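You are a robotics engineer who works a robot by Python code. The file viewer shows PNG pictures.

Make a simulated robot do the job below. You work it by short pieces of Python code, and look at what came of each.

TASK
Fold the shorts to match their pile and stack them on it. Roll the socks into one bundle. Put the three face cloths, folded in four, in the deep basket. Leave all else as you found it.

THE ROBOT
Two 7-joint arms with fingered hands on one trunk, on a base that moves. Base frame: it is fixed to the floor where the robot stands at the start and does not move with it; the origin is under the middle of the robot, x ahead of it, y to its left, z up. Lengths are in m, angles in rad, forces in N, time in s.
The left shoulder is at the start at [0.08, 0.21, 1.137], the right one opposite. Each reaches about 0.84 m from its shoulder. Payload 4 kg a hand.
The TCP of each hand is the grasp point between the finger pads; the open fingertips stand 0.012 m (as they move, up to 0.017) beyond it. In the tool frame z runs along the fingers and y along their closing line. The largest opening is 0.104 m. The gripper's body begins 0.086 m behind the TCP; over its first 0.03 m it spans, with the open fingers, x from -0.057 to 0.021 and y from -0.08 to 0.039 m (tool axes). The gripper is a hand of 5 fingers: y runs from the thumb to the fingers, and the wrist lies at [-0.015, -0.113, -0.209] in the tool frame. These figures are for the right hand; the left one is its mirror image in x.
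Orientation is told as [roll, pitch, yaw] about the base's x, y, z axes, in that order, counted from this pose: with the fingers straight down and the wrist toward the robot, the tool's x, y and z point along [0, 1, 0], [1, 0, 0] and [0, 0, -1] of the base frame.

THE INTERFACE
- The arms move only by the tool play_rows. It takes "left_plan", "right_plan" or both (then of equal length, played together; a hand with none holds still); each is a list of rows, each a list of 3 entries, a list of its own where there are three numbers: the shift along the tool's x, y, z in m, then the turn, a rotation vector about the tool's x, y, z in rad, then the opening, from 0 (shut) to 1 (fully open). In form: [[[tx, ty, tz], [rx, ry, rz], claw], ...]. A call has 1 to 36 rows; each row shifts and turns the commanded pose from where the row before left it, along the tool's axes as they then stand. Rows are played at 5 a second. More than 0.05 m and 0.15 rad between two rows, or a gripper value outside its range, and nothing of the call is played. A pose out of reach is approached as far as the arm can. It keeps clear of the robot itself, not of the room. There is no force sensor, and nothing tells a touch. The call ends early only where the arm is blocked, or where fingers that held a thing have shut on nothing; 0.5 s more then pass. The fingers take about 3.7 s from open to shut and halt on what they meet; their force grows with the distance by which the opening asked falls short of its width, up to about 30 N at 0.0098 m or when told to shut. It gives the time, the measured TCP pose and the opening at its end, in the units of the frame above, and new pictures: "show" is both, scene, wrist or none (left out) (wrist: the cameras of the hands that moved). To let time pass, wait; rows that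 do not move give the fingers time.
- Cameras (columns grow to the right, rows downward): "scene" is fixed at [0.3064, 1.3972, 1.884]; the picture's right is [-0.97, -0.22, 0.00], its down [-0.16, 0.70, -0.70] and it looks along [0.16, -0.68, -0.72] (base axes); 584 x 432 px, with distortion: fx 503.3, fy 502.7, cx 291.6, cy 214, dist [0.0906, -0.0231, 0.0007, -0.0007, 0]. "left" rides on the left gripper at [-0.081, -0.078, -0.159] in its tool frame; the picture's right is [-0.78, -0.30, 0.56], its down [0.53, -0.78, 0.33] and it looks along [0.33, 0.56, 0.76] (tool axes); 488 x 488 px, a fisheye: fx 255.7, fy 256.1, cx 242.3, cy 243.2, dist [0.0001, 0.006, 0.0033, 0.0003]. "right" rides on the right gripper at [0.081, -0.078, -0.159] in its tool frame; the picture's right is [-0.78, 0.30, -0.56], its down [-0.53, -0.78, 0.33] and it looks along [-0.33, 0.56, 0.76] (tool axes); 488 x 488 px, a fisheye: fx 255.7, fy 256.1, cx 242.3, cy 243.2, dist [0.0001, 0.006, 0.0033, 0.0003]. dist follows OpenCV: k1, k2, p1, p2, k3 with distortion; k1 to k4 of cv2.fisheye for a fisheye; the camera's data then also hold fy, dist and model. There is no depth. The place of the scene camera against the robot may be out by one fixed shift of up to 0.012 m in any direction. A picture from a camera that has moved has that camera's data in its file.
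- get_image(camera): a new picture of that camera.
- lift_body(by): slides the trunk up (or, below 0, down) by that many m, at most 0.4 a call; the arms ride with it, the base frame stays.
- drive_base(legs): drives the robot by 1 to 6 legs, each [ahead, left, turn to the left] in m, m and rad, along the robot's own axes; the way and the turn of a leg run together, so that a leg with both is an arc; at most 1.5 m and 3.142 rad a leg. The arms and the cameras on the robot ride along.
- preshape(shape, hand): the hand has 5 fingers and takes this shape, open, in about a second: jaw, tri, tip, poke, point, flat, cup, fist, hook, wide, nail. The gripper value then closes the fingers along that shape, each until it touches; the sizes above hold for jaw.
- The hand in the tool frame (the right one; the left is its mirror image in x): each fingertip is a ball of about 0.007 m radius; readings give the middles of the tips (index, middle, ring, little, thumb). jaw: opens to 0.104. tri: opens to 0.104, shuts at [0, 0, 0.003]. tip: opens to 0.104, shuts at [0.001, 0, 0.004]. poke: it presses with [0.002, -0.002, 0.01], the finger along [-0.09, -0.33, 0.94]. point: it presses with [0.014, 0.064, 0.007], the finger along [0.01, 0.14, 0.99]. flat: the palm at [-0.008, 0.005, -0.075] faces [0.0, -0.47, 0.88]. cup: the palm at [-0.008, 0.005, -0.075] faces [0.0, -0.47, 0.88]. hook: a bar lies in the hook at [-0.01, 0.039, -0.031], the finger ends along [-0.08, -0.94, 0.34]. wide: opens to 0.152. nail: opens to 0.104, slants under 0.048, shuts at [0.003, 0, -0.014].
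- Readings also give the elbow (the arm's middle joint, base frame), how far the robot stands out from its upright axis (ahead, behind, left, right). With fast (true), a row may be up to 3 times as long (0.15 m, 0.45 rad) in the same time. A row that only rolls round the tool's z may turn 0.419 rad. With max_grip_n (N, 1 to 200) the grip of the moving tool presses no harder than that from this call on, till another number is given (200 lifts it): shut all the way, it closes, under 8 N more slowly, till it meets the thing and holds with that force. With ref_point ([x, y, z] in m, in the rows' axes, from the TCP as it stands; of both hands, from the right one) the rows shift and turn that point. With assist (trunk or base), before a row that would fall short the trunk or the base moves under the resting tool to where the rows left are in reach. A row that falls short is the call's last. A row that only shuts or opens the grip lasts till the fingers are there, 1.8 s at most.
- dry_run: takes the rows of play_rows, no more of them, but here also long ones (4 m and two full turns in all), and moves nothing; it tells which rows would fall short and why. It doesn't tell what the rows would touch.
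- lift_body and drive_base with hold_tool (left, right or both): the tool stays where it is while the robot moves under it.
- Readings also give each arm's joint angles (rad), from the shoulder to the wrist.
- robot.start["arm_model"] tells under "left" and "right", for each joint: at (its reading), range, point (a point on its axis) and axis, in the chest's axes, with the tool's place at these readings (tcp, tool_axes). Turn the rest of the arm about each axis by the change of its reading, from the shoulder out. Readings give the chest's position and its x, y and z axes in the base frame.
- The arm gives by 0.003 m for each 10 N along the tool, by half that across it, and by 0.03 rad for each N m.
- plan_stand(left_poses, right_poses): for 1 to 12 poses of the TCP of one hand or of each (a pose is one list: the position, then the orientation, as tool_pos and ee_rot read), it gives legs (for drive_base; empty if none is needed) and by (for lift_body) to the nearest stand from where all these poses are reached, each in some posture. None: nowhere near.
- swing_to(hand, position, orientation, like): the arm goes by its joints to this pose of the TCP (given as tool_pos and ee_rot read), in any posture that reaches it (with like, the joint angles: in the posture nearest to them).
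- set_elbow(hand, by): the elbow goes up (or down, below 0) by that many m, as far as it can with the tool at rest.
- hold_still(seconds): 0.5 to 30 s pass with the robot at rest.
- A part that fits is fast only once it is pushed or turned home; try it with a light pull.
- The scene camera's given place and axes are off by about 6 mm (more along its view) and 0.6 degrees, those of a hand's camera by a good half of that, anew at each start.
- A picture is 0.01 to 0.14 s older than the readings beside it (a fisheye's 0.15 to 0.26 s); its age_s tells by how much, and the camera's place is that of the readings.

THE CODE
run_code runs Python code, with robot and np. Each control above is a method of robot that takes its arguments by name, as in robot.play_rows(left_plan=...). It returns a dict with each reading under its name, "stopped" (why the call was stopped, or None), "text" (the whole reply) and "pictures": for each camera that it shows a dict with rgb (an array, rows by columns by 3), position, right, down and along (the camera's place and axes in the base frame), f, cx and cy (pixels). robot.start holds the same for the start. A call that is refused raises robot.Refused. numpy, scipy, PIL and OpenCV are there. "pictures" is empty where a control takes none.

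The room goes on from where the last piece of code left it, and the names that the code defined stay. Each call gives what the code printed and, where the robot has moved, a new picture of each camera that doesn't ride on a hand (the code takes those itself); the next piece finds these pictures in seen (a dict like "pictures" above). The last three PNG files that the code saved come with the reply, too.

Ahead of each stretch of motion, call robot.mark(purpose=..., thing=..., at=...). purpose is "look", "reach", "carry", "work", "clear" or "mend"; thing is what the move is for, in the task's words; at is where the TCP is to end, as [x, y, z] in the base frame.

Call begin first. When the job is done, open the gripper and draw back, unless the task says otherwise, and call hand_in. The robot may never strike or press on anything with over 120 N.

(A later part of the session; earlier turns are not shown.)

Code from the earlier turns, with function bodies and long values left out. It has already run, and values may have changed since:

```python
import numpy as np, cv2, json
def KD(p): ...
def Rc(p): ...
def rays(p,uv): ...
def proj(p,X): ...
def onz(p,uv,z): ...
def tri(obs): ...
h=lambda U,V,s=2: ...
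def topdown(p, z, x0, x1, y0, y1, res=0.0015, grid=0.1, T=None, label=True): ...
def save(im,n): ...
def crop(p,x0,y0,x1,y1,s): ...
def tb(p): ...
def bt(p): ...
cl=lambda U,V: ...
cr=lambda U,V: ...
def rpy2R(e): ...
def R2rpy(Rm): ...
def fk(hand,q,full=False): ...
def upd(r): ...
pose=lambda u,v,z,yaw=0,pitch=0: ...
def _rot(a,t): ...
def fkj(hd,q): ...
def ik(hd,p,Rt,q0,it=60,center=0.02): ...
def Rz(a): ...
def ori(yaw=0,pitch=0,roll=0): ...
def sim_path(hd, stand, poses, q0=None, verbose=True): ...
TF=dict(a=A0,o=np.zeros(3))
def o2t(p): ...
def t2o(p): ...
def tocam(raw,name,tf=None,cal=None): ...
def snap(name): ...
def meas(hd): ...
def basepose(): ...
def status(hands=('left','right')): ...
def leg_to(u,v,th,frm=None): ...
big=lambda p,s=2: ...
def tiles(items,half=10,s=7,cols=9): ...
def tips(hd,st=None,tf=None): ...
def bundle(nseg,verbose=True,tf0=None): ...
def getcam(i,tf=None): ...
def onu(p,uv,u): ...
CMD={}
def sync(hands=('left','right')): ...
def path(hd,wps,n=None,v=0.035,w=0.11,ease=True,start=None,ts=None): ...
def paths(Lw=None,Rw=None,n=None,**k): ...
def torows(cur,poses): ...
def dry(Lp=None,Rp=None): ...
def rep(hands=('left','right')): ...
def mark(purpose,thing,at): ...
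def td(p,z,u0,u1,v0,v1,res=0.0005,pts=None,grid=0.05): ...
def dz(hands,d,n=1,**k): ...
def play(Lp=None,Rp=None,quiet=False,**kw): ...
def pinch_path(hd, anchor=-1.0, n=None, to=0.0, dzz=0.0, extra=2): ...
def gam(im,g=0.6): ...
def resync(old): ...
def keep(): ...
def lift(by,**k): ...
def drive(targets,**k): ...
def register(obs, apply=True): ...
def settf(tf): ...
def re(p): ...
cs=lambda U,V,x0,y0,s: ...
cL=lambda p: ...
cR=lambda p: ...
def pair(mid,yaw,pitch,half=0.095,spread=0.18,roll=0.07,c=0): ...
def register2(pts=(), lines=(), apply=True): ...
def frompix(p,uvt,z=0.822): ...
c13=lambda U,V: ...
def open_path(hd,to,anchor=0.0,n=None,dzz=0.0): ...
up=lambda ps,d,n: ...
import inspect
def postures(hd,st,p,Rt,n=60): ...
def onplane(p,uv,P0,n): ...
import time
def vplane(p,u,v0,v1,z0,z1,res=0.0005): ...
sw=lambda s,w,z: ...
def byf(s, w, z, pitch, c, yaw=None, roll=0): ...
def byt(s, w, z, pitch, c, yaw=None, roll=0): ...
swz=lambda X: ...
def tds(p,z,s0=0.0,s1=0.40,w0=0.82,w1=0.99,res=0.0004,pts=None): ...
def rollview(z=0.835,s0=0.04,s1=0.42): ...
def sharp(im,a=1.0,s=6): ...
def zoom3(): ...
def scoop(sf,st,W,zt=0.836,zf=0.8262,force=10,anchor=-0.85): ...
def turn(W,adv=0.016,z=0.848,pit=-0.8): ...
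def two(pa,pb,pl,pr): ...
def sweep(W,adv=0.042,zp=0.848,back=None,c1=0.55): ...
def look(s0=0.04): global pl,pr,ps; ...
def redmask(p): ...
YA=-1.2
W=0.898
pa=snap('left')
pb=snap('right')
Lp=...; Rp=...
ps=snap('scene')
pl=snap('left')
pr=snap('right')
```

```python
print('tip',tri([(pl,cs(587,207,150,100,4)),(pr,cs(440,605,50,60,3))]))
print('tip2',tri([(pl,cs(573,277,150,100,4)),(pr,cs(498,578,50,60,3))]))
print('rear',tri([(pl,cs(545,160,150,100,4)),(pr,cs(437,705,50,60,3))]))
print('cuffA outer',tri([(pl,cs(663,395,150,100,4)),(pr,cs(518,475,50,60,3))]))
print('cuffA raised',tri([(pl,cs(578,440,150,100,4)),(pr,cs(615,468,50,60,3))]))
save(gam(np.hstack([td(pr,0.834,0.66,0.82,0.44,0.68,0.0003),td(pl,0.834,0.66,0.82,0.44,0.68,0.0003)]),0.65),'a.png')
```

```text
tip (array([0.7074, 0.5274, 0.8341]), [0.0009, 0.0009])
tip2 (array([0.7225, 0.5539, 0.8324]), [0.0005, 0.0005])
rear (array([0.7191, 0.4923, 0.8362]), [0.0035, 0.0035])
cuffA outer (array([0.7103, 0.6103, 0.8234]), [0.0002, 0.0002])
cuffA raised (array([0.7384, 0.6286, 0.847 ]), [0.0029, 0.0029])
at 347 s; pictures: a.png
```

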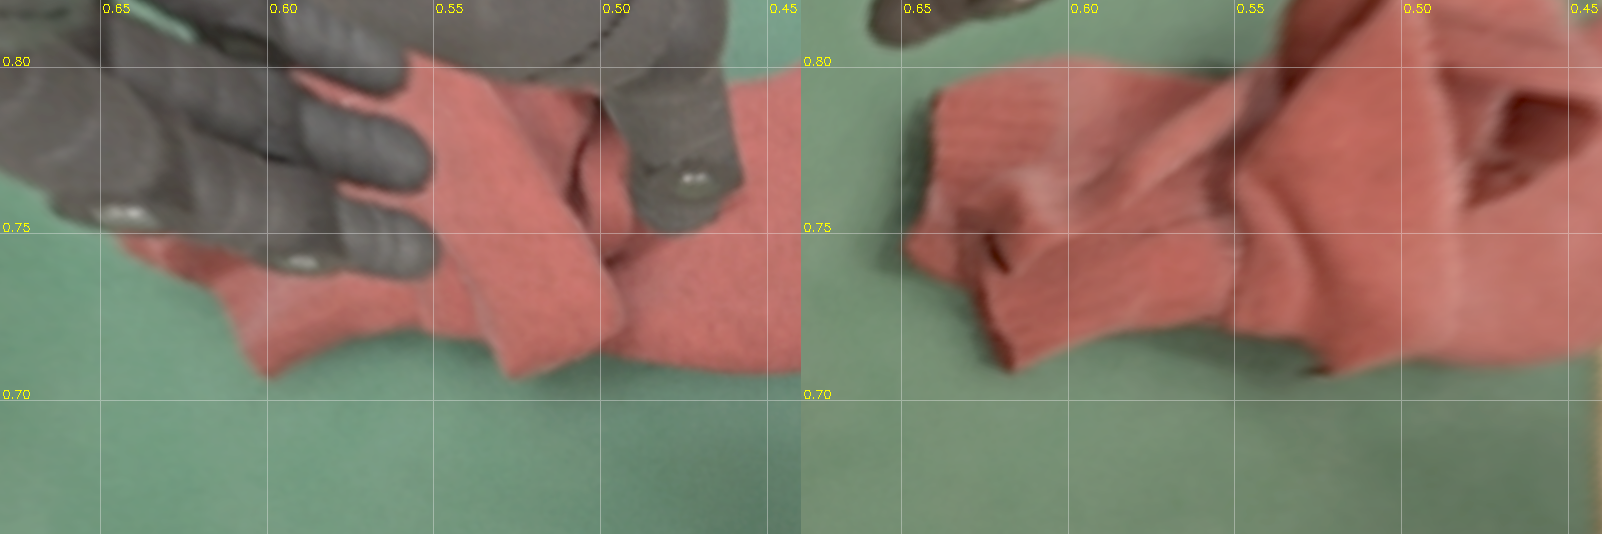

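```python
def posef(P,Rm,c,dig='f',hd='right'):
    sx=1 if hd=='right' else -1
    off=np.array([0.006*sx,0.007+0.052*max(c,0.06),0.004]) if dig=='f' else np.array([0,-0.008-0.052*max(c,0.06),0.003])
    return (np.array(P)-Rm@off,Rm,c)
mark('mend','socks',(0.71,0.515,0.84))
Rg=ori(1.75,0.22,-0.35)
Rp=path('right',[posef((0.705,0.545,0.875),Rg,0.3),posef((0.705,0.546,0.8285),Rg,0.28)],n=7)
if dry(None,Rp): play(None,Rp)
print(np.round(tips('right'),3))
Rp=pinch_path('right',-0.7,n=8); play(None,Rp,max_grip_n=12)
Rp=path('right',[(CMD['right'][0]+[0.004,-0.02,0.06],ori(1.5,0.1,-0.2),0)],n=5); play(None,Rp)
ps=snap('scene'); pl=snap('left'); pr=snap('right')
save(sharp(gam(crop(pl,150,50,400,350,4),0.6),0.8,8),'a.png'); save(sharp(gam(crop(pr,80,130,330,430,4),0.6),0.8,8),'b.png')
```

```text
DRY: every row is in reach
r t=348.8 p [0.713  0.5277 0.8401] d(mm) [0.2 0.4 1.2] dR [ 0.001 -0.004  0.003] gap 0.0294 tipz [0.8221 0.828  0.8376 0.8534 0.8355] elb [0.39 0.54 1.14]
[[0.705 0.546 0.829]
 [0.72  0.551 0.835]
 [0.733 0.556 0.845]
 [0.743 0.563 0.86 ]
 [0.718 0.506 0.843]]
r t=351.3 p [0.7142 0.5193 0.8387] d(mm) [ 0.   0.  -0.2] dR [ 0.001 -0.003  0.003] gap 0.0089 tipz [0.8253 0.8304 0.8392 0.8563 0.8323] elb [0.39 0.54 1.13]
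r t=352.9 p [0.7183 0.4994 0.8986] d(mm) [ 0.1  0.1 -0.3] dR [0.001 0.001 0.002] gap 0.0089 tipz [0.887  0.8888 0.8959 0.9118 0.8913] elb [0.42 0.54 1.18]
at 353 s; pictures: scene, a.png, b.png
```

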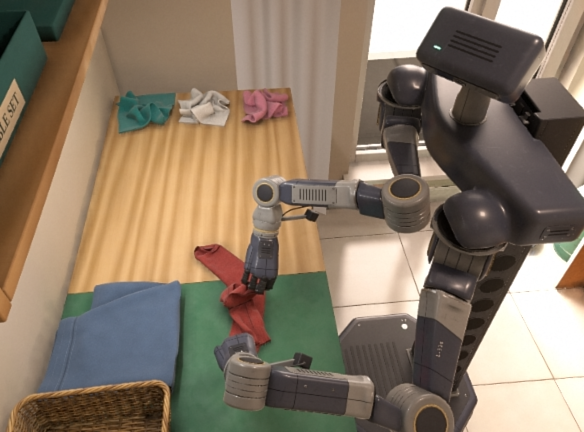

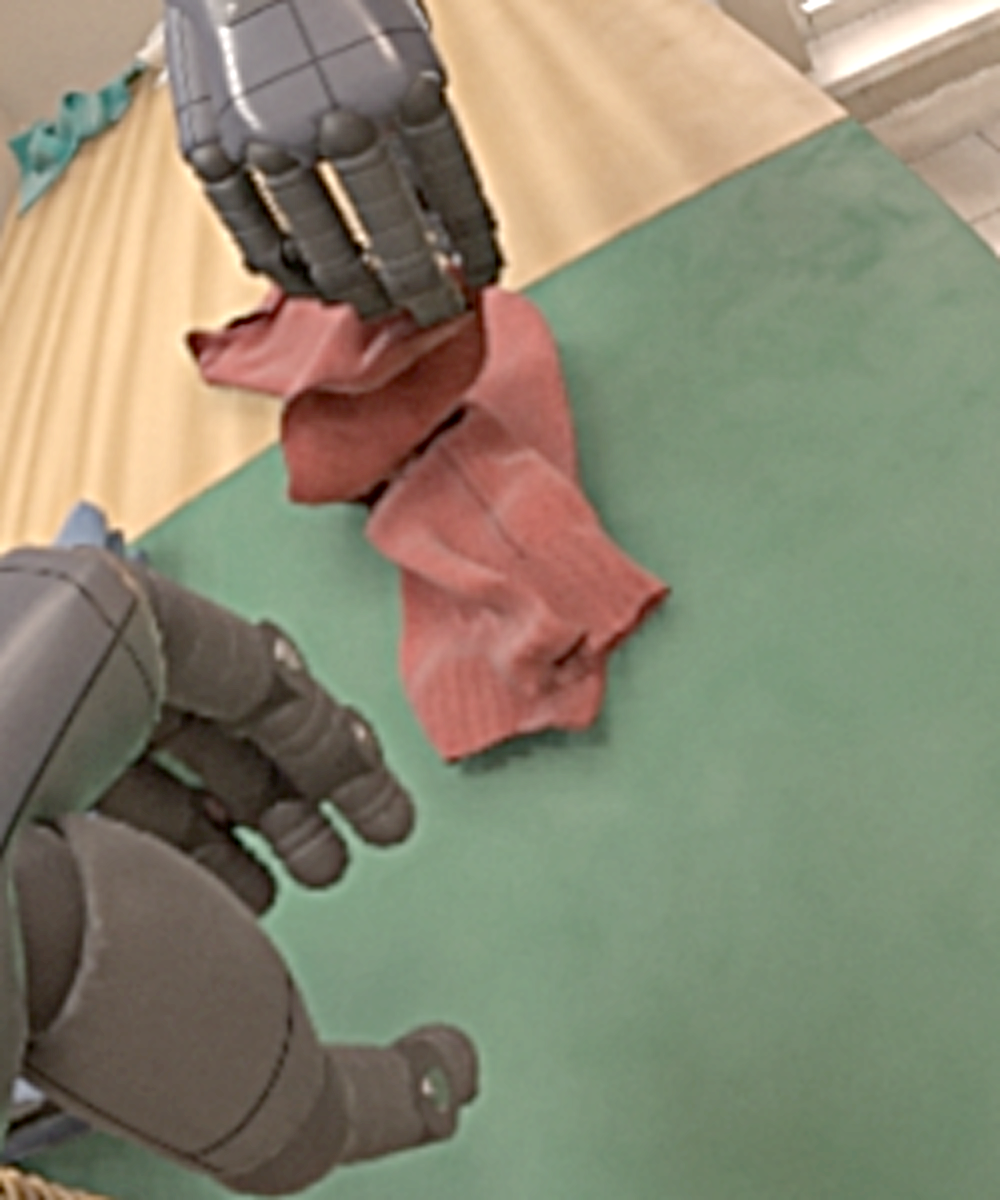

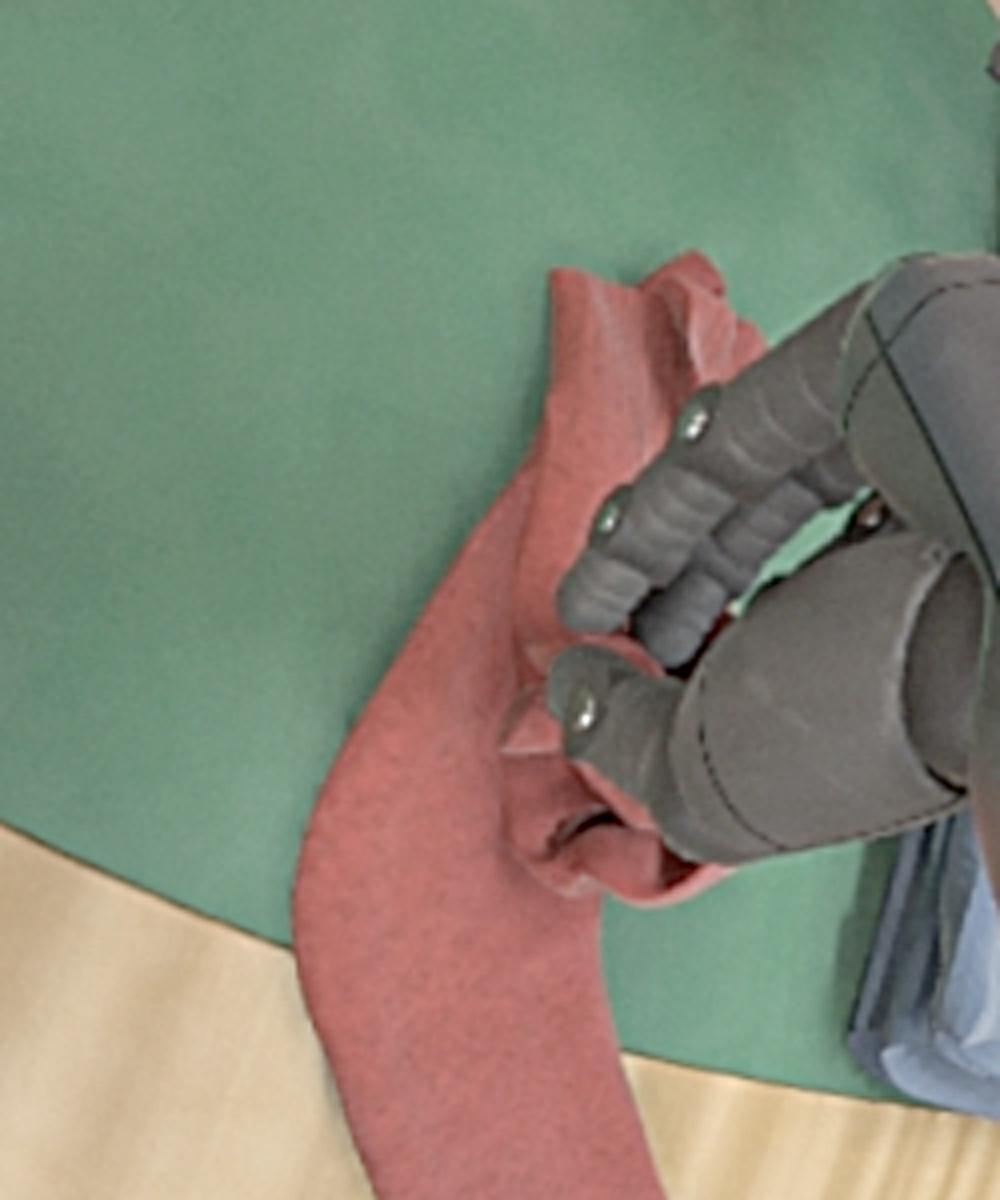

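```python
Lp,Rp=paths([((0.755,0.69,0.91),ori(-1.42,-0.04,0),0.36),((0.746,0.63,0.878),ori(-1.45,-0.025,0),0.36)],
            [((0.735,0.45,0.955),ori(0.9,0.05,-0.05),0),((0.755,0.39,0.975),ori(0.1,0,0.05),0)],n=14)
if dry(Lp,Rp): play(Lp,Rp)
ps=snap('scene'); pl=snap('left'); pr=snap('right')
save(sharp(gam(crop(pl,130,80,400,400,4),0.6),0.8,8),'a.png'); save(sharp(gam(crop(pr,0,130,300,430,4),0.6),0.8,8),'b.png'); save(gam(td(pl,0.836,0.66,0.82,0.54,0.70,0.0003,pts=tips('left')),0.65),'c.png')
```

```text
DRY: every row is in reach
l t=356.4 p [0.7453 0.6302 0.8778] d(mm) [-0.7  0.2 -0.2] dR [0.001 0.    0.001] gap 0.037 tipz [0.8676 0.8671 0.8702 0.8839 0.8675] elb [0.48 0.86 1.  ]
r t=356.4 p [0.7552 0.3907 0.9744] d(mm) [ 0.2  0.7 -0.6] dR [-0.003  0.002  0.001] gap 0.0086 tipz [0.9652 0.9629 0.9657 0.9782 0.9663] elb [0.41 0.54 1.19]
at 356 s; pictures: scene, a.png, b.png, c.png
```

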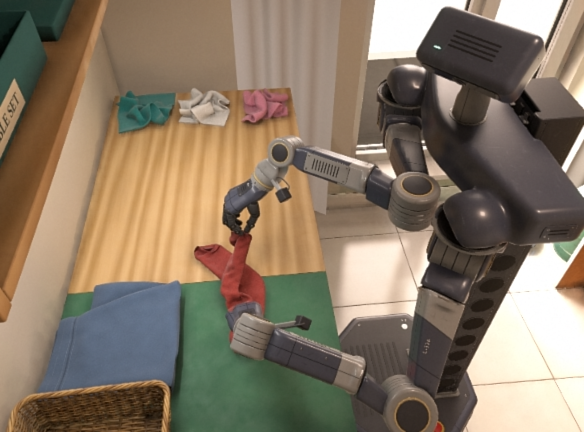

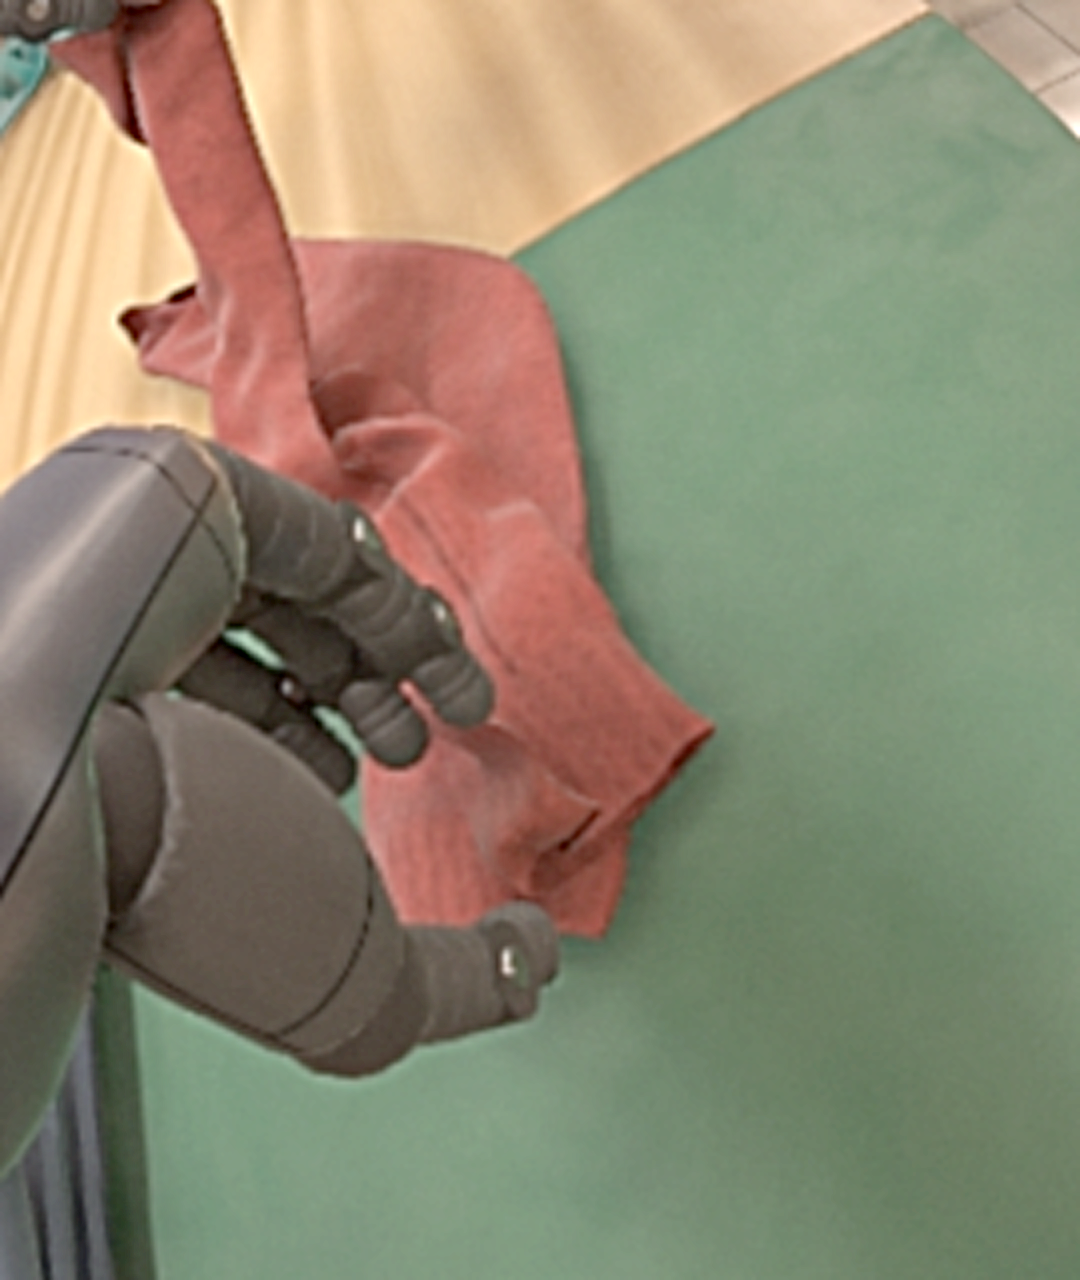

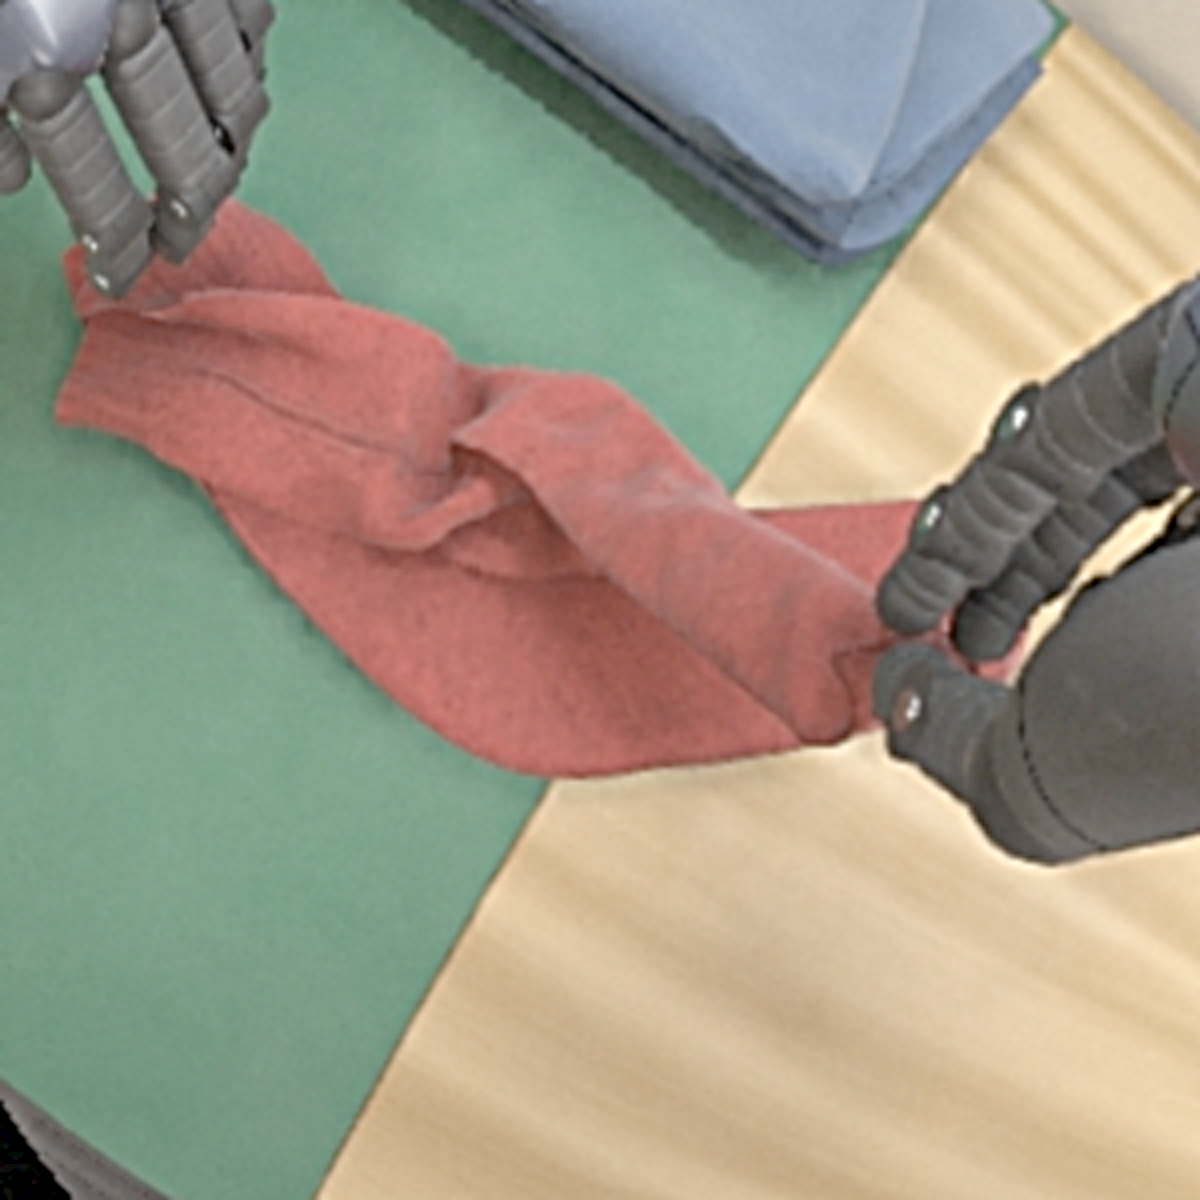

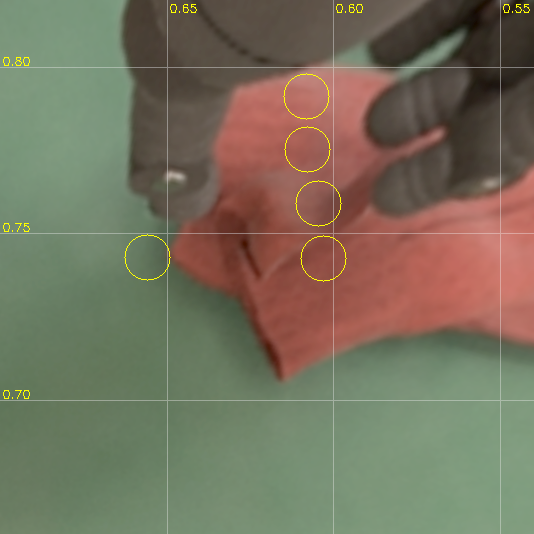

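```python
Lp=path('left',[((0.749,0.625,0.8405),None,0.33)],n=4); play(Lp,None,quiet=True)
Lp=pinch_path('left',0.0,n=8); play(Lp,None,max_grip_n=12)
Lp,Rp=paths([((0.742,0.625,0.89),None,0)],[((0.755,0.375,0.99),ori(0.0,0,0.1),0)],n=4); play(Lp,Rp)
ps=snap('scene'); pl=snap('left'); pr=snap('right')
save(sharp(gam(crop(pl,130,80,400,400,3),0.6),0.8,8),'a.png'); save(sharp(gam(crop(pr,0,130,300,430,3),0.6),0.8,8),'b.png')
```

```text
l t=360.5 p [0.7479 0.6245 0.8404] d(mm) [-1.1 -0.5 -0.1] dR [-0.001 -0.     0.001] gap 0.0076 tipz [0.829  0.8318 0.8337 0.8467 0.8343] elb [0.47 0.85 0.98]
l t=361.9 p [0.7408 0.6251 0.8893] d(mm) [-1.2  0.1 -0.7] dR [0.001 0.    0.001] gap 0.005 tipz [0.8783 0.8806 0.8821 0.8949 0.8819] elb [0.48 0.87 1.  ]
r t=361.9 p [0.7557 0.3751 0.9889] d(mm) [ 0.7  0.1 -1.1] dR [-0.001  0.005  0.003] gap 0.0086 tipz [0.98   0.9768 0.9788 0.9903 0.9808] elb [0.42 0.54 1.18]
at 362 s; pictures: scene, a.png, b.png
```

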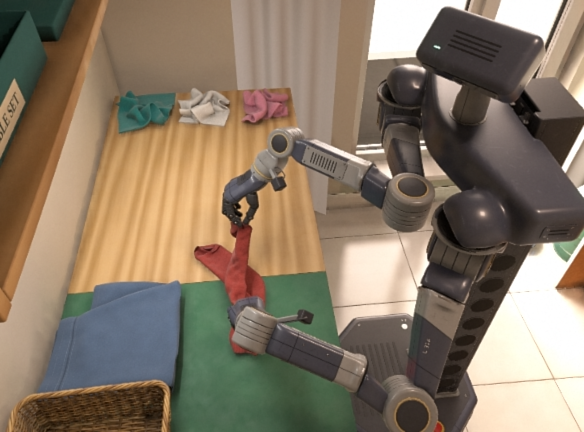

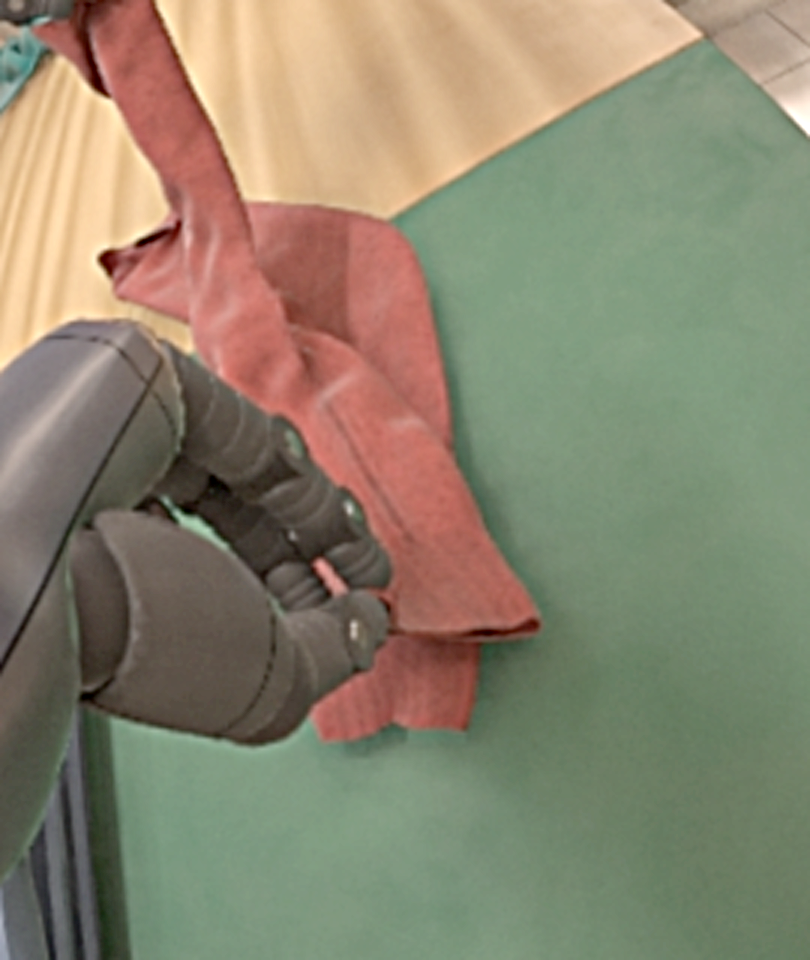

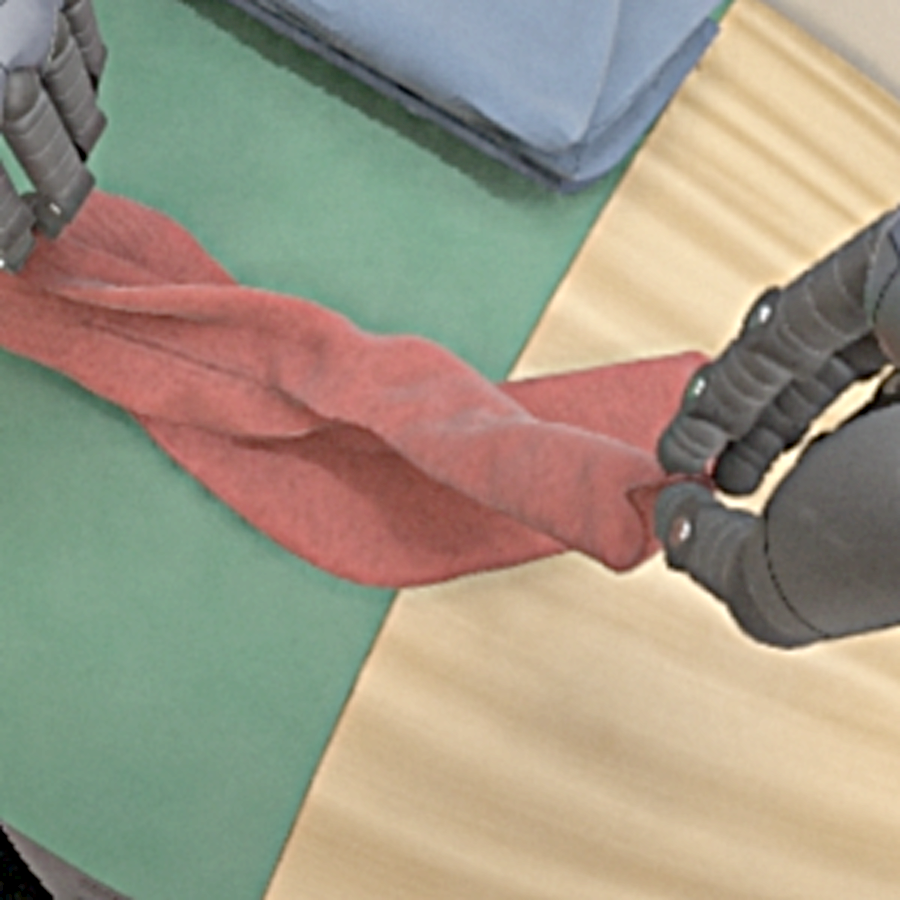

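```python
Lp,Rp=paths([((0.70,0.612,0.96),ori(-1.4,-0.05,0),0),((0.66,0.60,1.01),ori(-1.35,-0.1,0),0)],
            [((0.745,0.345,1.005),ori(-0.35,0,0.05),0),((0.735,0.32,1.01),ori(-0.75,0,0.0),0)],n=9)
if dry(Lp,Rp): play(Lp,Rp)
time.sleep(1.0)
ps=snap('scene'); pl=snap('left'); pr=snap('right')
save(sharp(gam(crop(pl,130,80,400,400,3),0.6),0.8,8),'a.png'); save(sharp(gam(crop(pr,0,170,300,470,3),0.6),0.8,8),'b.png'); save(gam(crop(ps,170,150,400,380,4),0.7),'c.png')
```

```text
DRY: every row is in reach
l t=365.5 p [0.6588 0.6002 1.0099] d(mm) [-1.2  0.2 -0.1] dR [ 0.003 -0.003 -0.004] gap 0.005 tipz [1.     1.0018 1.0032 1.0161 1.0011] elb [0.45 0.94 1.11]
r t=365.5 p [0.7355 0.3203 1.0089] d(mm) [ 0.5  0.3 -1.1] dR [ 0.001 -0.001 -0.001] gap 0.0086 tipz [0.9994 0.9979 1.0014 1.0146 1.0008] elb [0.39 0.54 1.16]
at 367 s; pictures: scene, a.png, b.png, c.png
```

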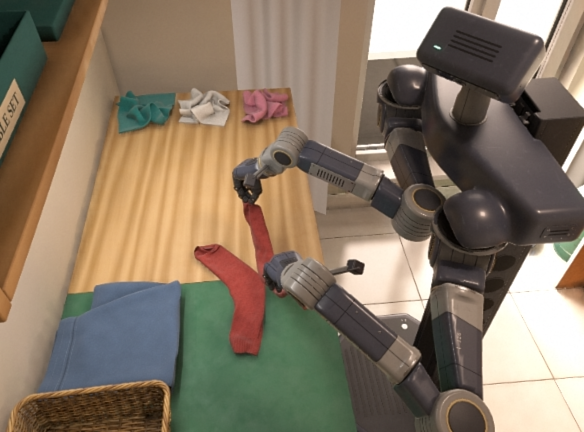

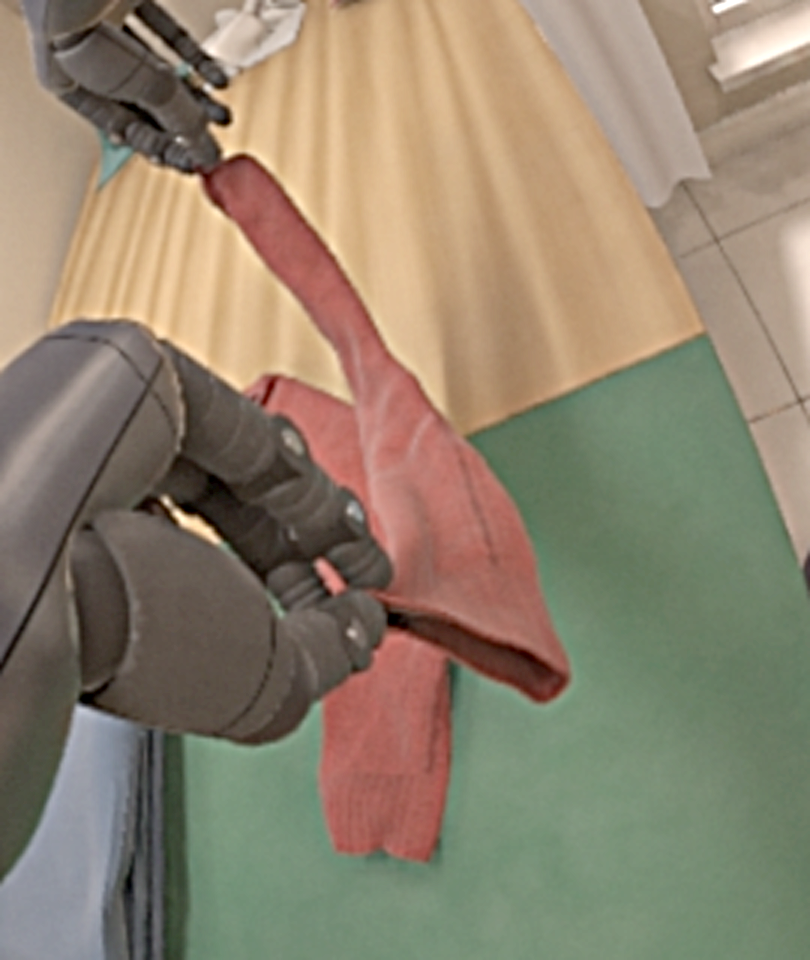

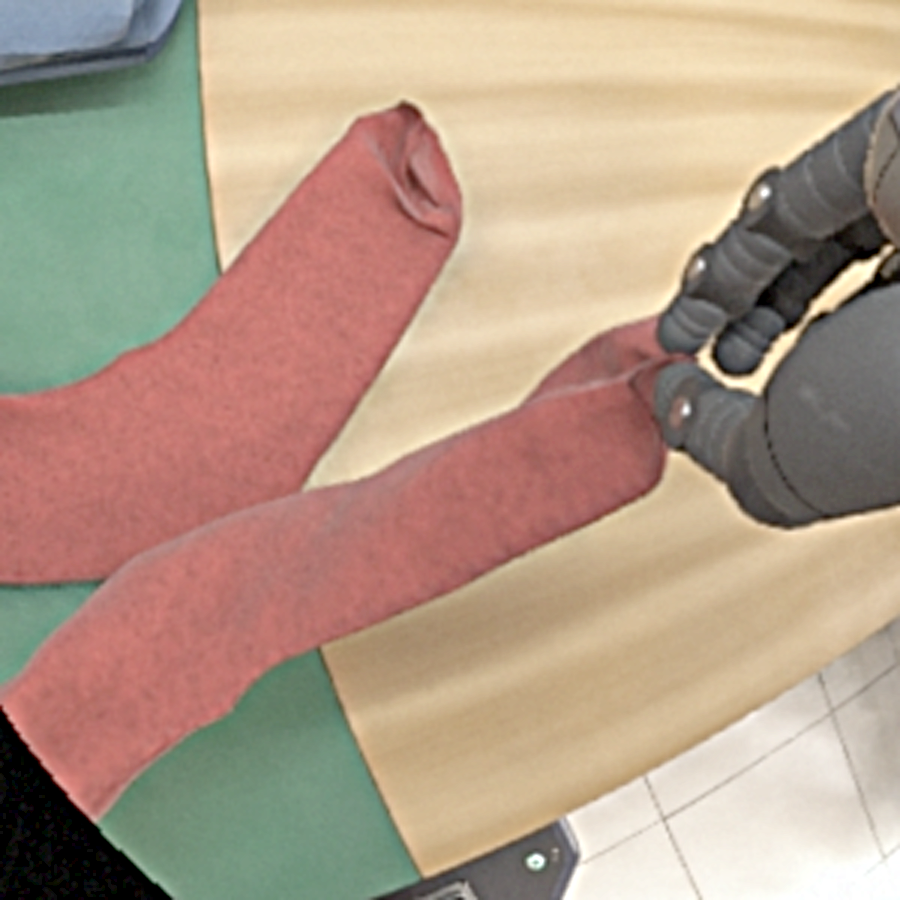

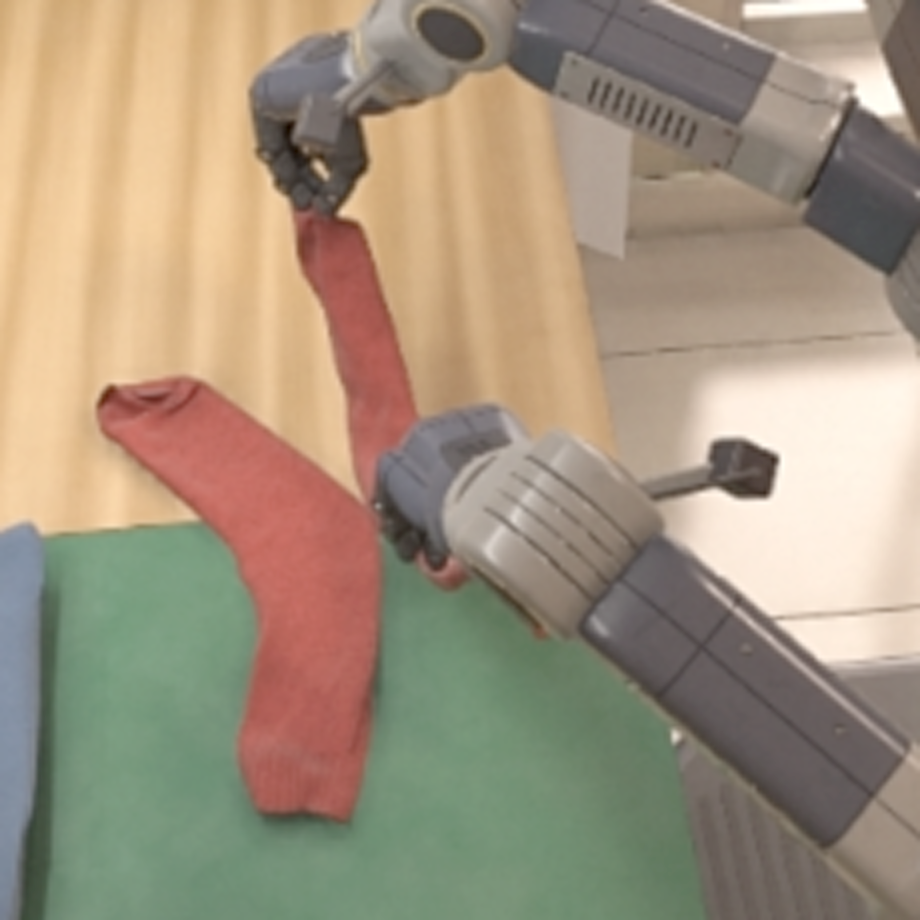

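```python
mark('carry','socks',(0.868,0.345,0.84))
Lp,Rp=paths([((0.655,0.598,0.955),ori(-1.35,-0.06),0),((0.71,0.615,0.90),ori(-1.42,0.0),0),((0.762,0.628,0.862),ori(-1.5,0.0),0),((0.792,0.630,0.842),ori(-1.55,0.0),0)],
            [((0.73,0.325,0.955),ori(-0.8,0,-0.1),0),((0.785,0.338,0.90),ori(-0.85,0,-0.15),0),((0.838,0.348,0.862),ori(-0.9,0,-0.1),0),((0.872,0.348,0.843),ori(-0.9,0,0),0)],n=18,ts=[0.22,0.52,0.8,1.0])
if dry(Lp,Rp): play(Lp,Rp)
ps=snap('scene'); pl=snap('left'); pr=snap('right')
save(sharp(gam(crop(pl,130,80,400,400,3),0.6),0.8,8),'a.png'); save(sharp(gam(crop(pr,0,170,300,470,3),0.6),0.8,8),'b.png'); save(gam(crop(ps,150,190,330,380,5),0.7),'c.png')
```

```text
DRY: every row is in reach
l t=371.2 p [0.7912 0.6301 0.8412] d(mm) [-0.8  0.1 -0.8] dR [-0.004 -0.     0.   ] gap 0.005 tipz [0.8305 0.8323 0.8339 0.8466 0.8338] elb [0.54 0.88 1.08]
r t=371.2 p [0.8724 0.3491 0.8425] d(mm) [ 0.4  1.1 -0.5] dR [-0.002 -0.001  0.003] gap 0.0086 tipz [0.833  0.8315 0.8351 0.8483 0.8344] elb [0.49 0.49 1.08]
at 372 s; pictures: scene, a.png, b.png, c.png
```

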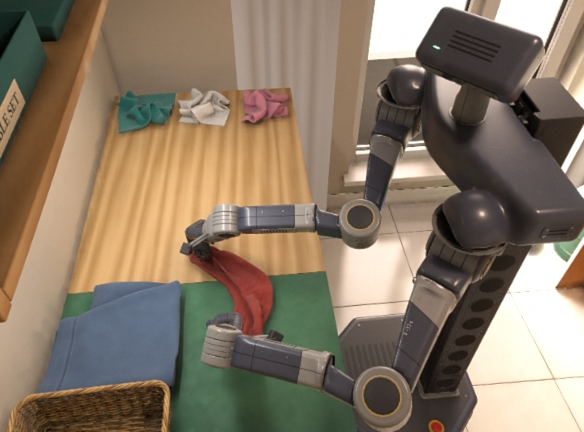

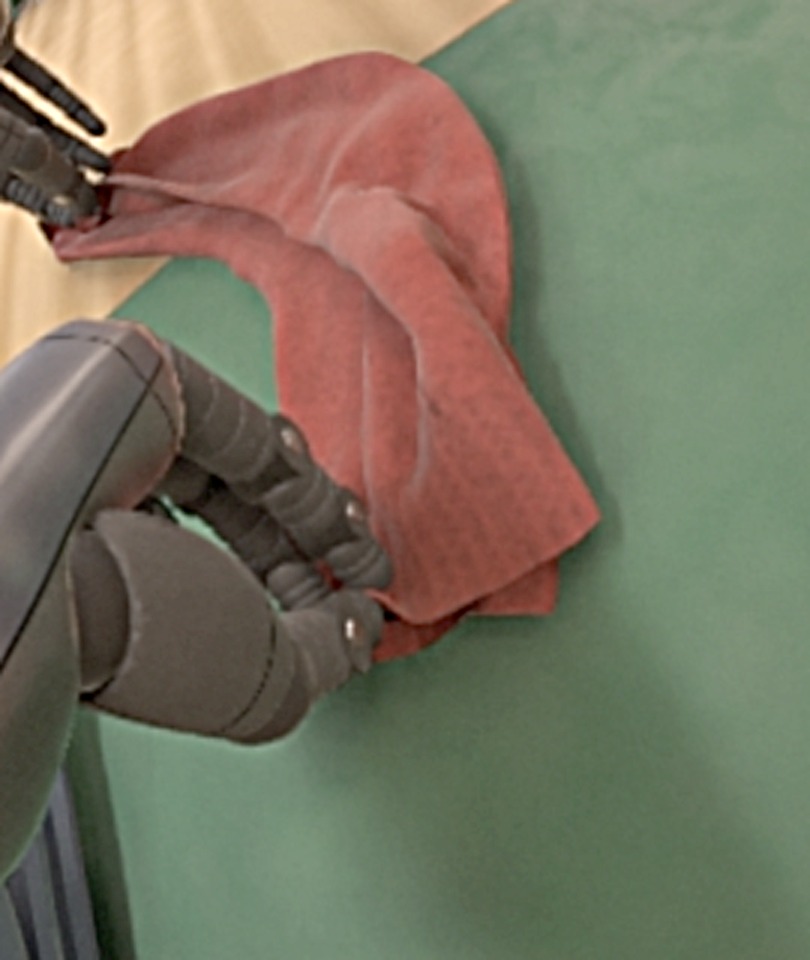

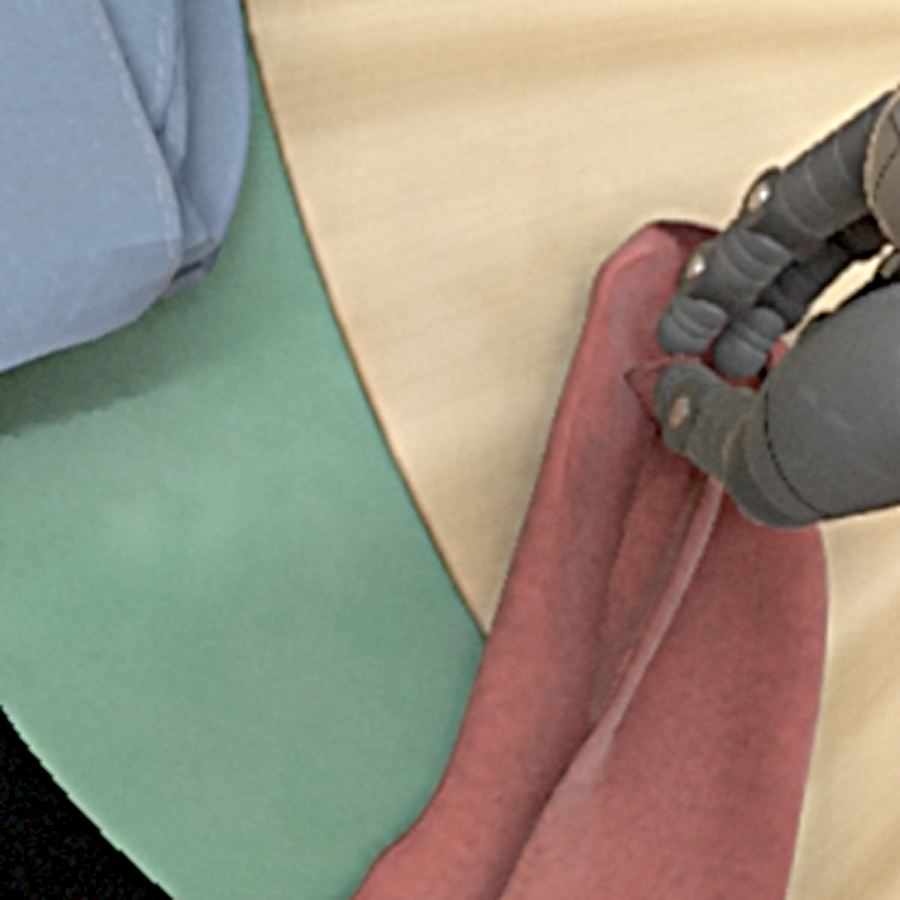

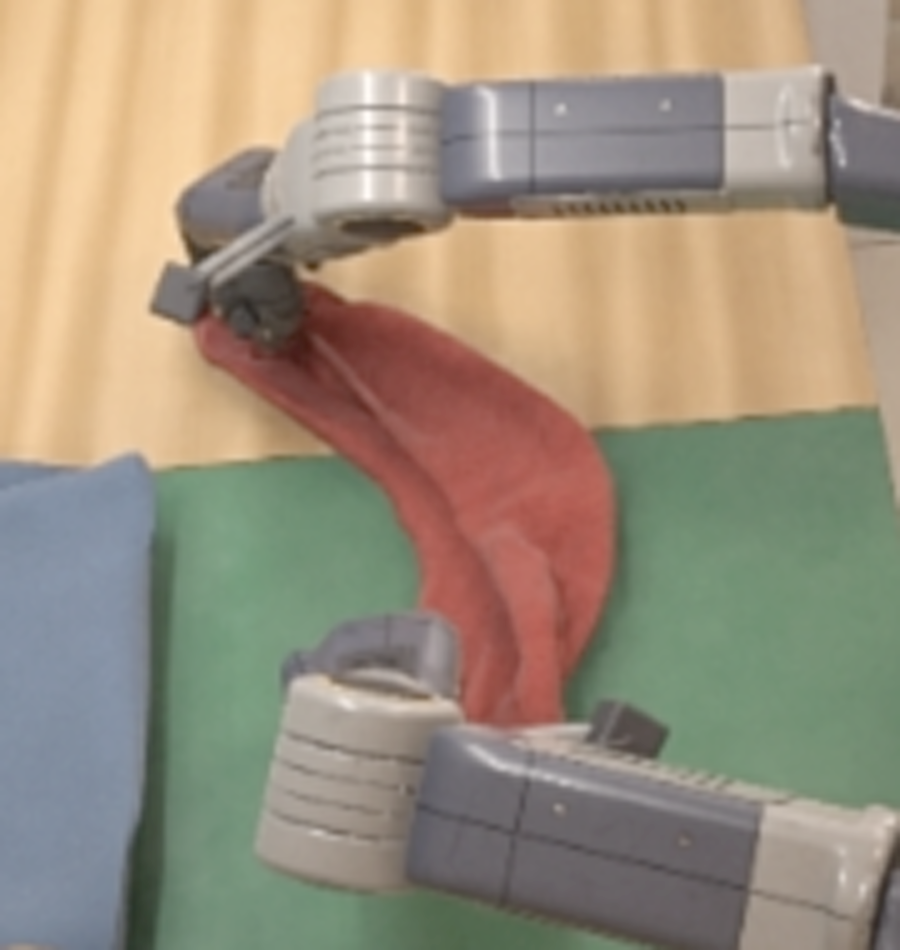

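```python
Lp,Rp=paths([((0.808,0.636,0.84),None,0)],[((0.897,0.345,0.841),ori(-0.75,0,0),0)],n=4); play(Lp,Rp,quiet=True)
pa=snap('scene')
mark('clear','socks',(0.9,0.34,0.89))
Lp=open_path('left',0.33,anchor=0.5,n=6); Rp=open_path('right',0.33,anchor=-1.0,n=6); play(Lp,Rp,quiet=True)
mark('reach','socks',(0.83,0.37,0.91))
Lp,Rp=paths([(CMD['left'][0]+[0,0.005,0.045],None,0.36),((0.79,0.54,0.93),ori(-1.3,-0.02,0),0.45),((0.825,0.385,0.92),ori(-0.95,0.0,0),0.52)],
            [(CMD['right'][0]+[0.0,-0.01,0.05],None,0.36),((0.86,0.19,0.94),ori(0.1,-0.05,0),0.4),((0.84,0.07,0.93),ori(0.75,-0.2,0),0.4)],n=17,ts=[0.17,0.58,1])
print([round(float(np.linalg.norm(a[0]-b[0])),2) for a,b in zip(Lp,Rp)])
if dry(Lp,Rp): play(Lp,Rp)
ps=snap('scene'); pl=snap('left'); pr=snap('right')
save(gam(np.vstack([td(pl,0.826,0.66,0.94,0.26,0.70,0.0005),td(ps,0.826,0.66,0.94,0.26,0.70,0.0005)]),0.7),'a.png'); save(gam(big(pr,2),0.7),'b.png'); status()
```

```text
[0.32, 0.33, 0.33, 0.34, 0.34, 0.35, 0.35, 0.36, 0.36, 0.36, 0.35, 0.35, 0.34, 0.33, 0.32, 0.32, 0.32]
DRY: every row is in reach
Traceback (most recent call last):
  File "code127", line 9, in <module>
    if dry(Lp,Rp): play(Lp,Rp)
                   ~~~~^^^^^^^
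  File "code18", line 8, in play
    assert len(ps)==n and mx<=(0.15 if kw.get('fast') else 0.05) and mr<=(0.45 if kw.get('fast') else 0.15),(hd,len(ps),n,mx,mr)
           ^^^^^^^^^^^^^^^^^^^^^^^^^^^^^^^^^^^^^^^^^^^^^^^^^^^^^^^^^^^^^^^^^^^^^^^^^^^^^^^^^^^^^^^^^^^^^^^^
AssertionError: ('right', 17, 17, np.float64(0.03307038248800315), np.float64(0.15268648460763873))
at 374 s; pictures: scene
```

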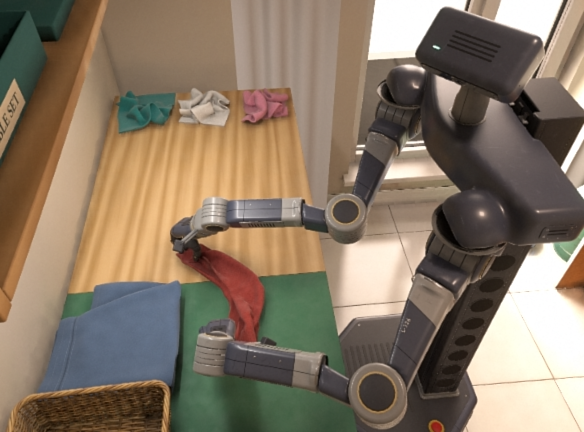

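```python
Lp,Rp=paths([(CMD['left'][0]+[0,0.005,0.045],None,0.36),((0.795,0.60,0.93),ori(-1.4,-0.02,0),0.42)],
            [(CMD['right'][0]+[0.0,-0.008,0.05],None,0.36),((0.885,0.26,0.97),ori(-0.45,-0.05,0),0.4)],n=7,ts=[0.4,1])
if dry(Lp,Rp): play(Lp,Rp)
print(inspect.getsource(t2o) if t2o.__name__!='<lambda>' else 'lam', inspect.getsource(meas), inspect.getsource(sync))
for o in postures('right',(0.276,0.46,0,1.186),(0.82,0.09,0.93),ori(0.9,-0.3),n=40): print(o)
print(TF)
```

```text
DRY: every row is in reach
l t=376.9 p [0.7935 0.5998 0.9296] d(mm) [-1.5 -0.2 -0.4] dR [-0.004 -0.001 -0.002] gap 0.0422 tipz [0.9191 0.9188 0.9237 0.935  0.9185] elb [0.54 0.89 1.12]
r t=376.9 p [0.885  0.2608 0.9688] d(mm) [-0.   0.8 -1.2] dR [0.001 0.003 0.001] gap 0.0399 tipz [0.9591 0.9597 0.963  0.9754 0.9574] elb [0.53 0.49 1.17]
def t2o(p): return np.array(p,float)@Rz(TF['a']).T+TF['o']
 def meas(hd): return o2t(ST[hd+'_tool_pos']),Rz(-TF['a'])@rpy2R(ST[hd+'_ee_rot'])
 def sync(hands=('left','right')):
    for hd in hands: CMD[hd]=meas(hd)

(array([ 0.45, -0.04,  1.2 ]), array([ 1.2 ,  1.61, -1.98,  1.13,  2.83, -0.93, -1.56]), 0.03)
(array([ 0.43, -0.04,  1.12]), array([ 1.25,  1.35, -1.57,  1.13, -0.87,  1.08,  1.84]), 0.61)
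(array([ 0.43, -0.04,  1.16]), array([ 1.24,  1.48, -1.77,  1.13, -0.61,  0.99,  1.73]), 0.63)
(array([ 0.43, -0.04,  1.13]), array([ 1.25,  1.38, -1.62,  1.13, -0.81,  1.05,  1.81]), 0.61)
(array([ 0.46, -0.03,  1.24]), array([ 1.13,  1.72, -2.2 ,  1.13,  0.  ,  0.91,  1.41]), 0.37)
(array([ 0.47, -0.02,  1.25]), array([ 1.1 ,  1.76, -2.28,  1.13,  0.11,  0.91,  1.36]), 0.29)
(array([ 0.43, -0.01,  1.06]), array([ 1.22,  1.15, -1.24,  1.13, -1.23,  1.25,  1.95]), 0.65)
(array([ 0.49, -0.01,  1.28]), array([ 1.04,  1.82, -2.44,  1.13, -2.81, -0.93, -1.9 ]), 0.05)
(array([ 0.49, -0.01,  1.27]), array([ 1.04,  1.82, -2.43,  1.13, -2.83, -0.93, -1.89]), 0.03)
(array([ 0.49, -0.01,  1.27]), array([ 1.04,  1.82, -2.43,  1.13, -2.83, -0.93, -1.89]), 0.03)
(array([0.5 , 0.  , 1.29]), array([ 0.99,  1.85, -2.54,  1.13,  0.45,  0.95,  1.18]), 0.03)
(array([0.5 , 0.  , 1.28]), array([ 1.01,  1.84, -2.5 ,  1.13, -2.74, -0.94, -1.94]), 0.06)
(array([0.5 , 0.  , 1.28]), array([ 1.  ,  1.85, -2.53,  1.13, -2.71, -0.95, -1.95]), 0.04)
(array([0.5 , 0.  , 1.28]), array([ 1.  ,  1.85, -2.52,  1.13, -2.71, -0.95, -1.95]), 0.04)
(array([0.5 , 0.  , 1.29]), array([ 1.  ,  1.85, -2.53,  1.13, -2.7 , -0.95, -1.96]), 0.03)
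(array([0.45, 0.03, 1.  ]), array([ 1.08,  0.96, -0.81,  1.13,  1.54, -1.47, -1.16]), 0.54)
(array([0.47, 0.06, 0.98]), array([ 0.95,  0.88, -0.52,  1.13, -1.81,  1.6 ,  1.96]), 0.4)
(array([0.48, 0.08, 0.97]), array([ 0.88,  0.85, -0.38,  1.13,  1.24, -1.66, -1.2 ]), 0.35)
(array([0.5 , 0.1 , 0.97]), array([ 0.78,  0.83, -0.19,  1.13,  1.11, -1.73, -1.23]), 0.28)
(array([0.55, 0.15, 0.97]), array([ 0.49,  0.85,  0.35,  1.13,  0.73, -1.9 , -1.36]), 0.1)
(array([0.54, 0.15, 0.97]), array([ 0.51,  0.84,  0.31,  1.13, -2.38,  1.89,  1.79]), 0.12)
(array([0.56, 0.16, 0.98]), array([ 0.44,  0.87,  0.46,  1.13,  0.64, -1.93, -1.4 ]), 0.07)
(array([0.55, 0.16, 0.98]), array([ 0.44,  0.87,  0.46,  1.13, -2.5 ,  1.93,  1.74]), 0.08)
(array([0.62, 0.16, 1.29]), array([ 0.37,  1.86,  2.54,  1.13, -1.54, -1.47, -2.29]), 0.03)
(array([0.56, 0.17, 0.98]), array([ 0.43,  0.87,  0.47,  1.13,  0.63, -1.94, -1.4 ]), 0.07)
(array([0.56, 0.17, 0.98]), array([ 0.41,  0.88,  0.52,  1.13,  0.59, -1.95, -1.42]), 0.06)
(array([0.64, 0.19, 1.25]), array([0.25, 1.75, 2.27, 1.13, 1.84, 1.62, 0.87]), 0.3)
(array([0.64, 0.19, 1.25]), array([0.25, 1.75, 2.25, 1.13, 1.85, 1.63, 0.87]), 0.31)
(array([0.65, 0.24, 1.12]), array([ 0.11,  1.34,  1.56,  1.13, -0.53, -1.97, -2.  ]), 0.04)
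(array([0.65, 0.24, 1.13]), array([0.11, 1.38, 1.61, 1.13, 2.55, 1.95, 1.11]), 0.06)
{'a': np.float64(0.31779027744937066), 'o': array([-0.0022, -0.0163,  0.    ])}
at 377 s; pictures: scene
```

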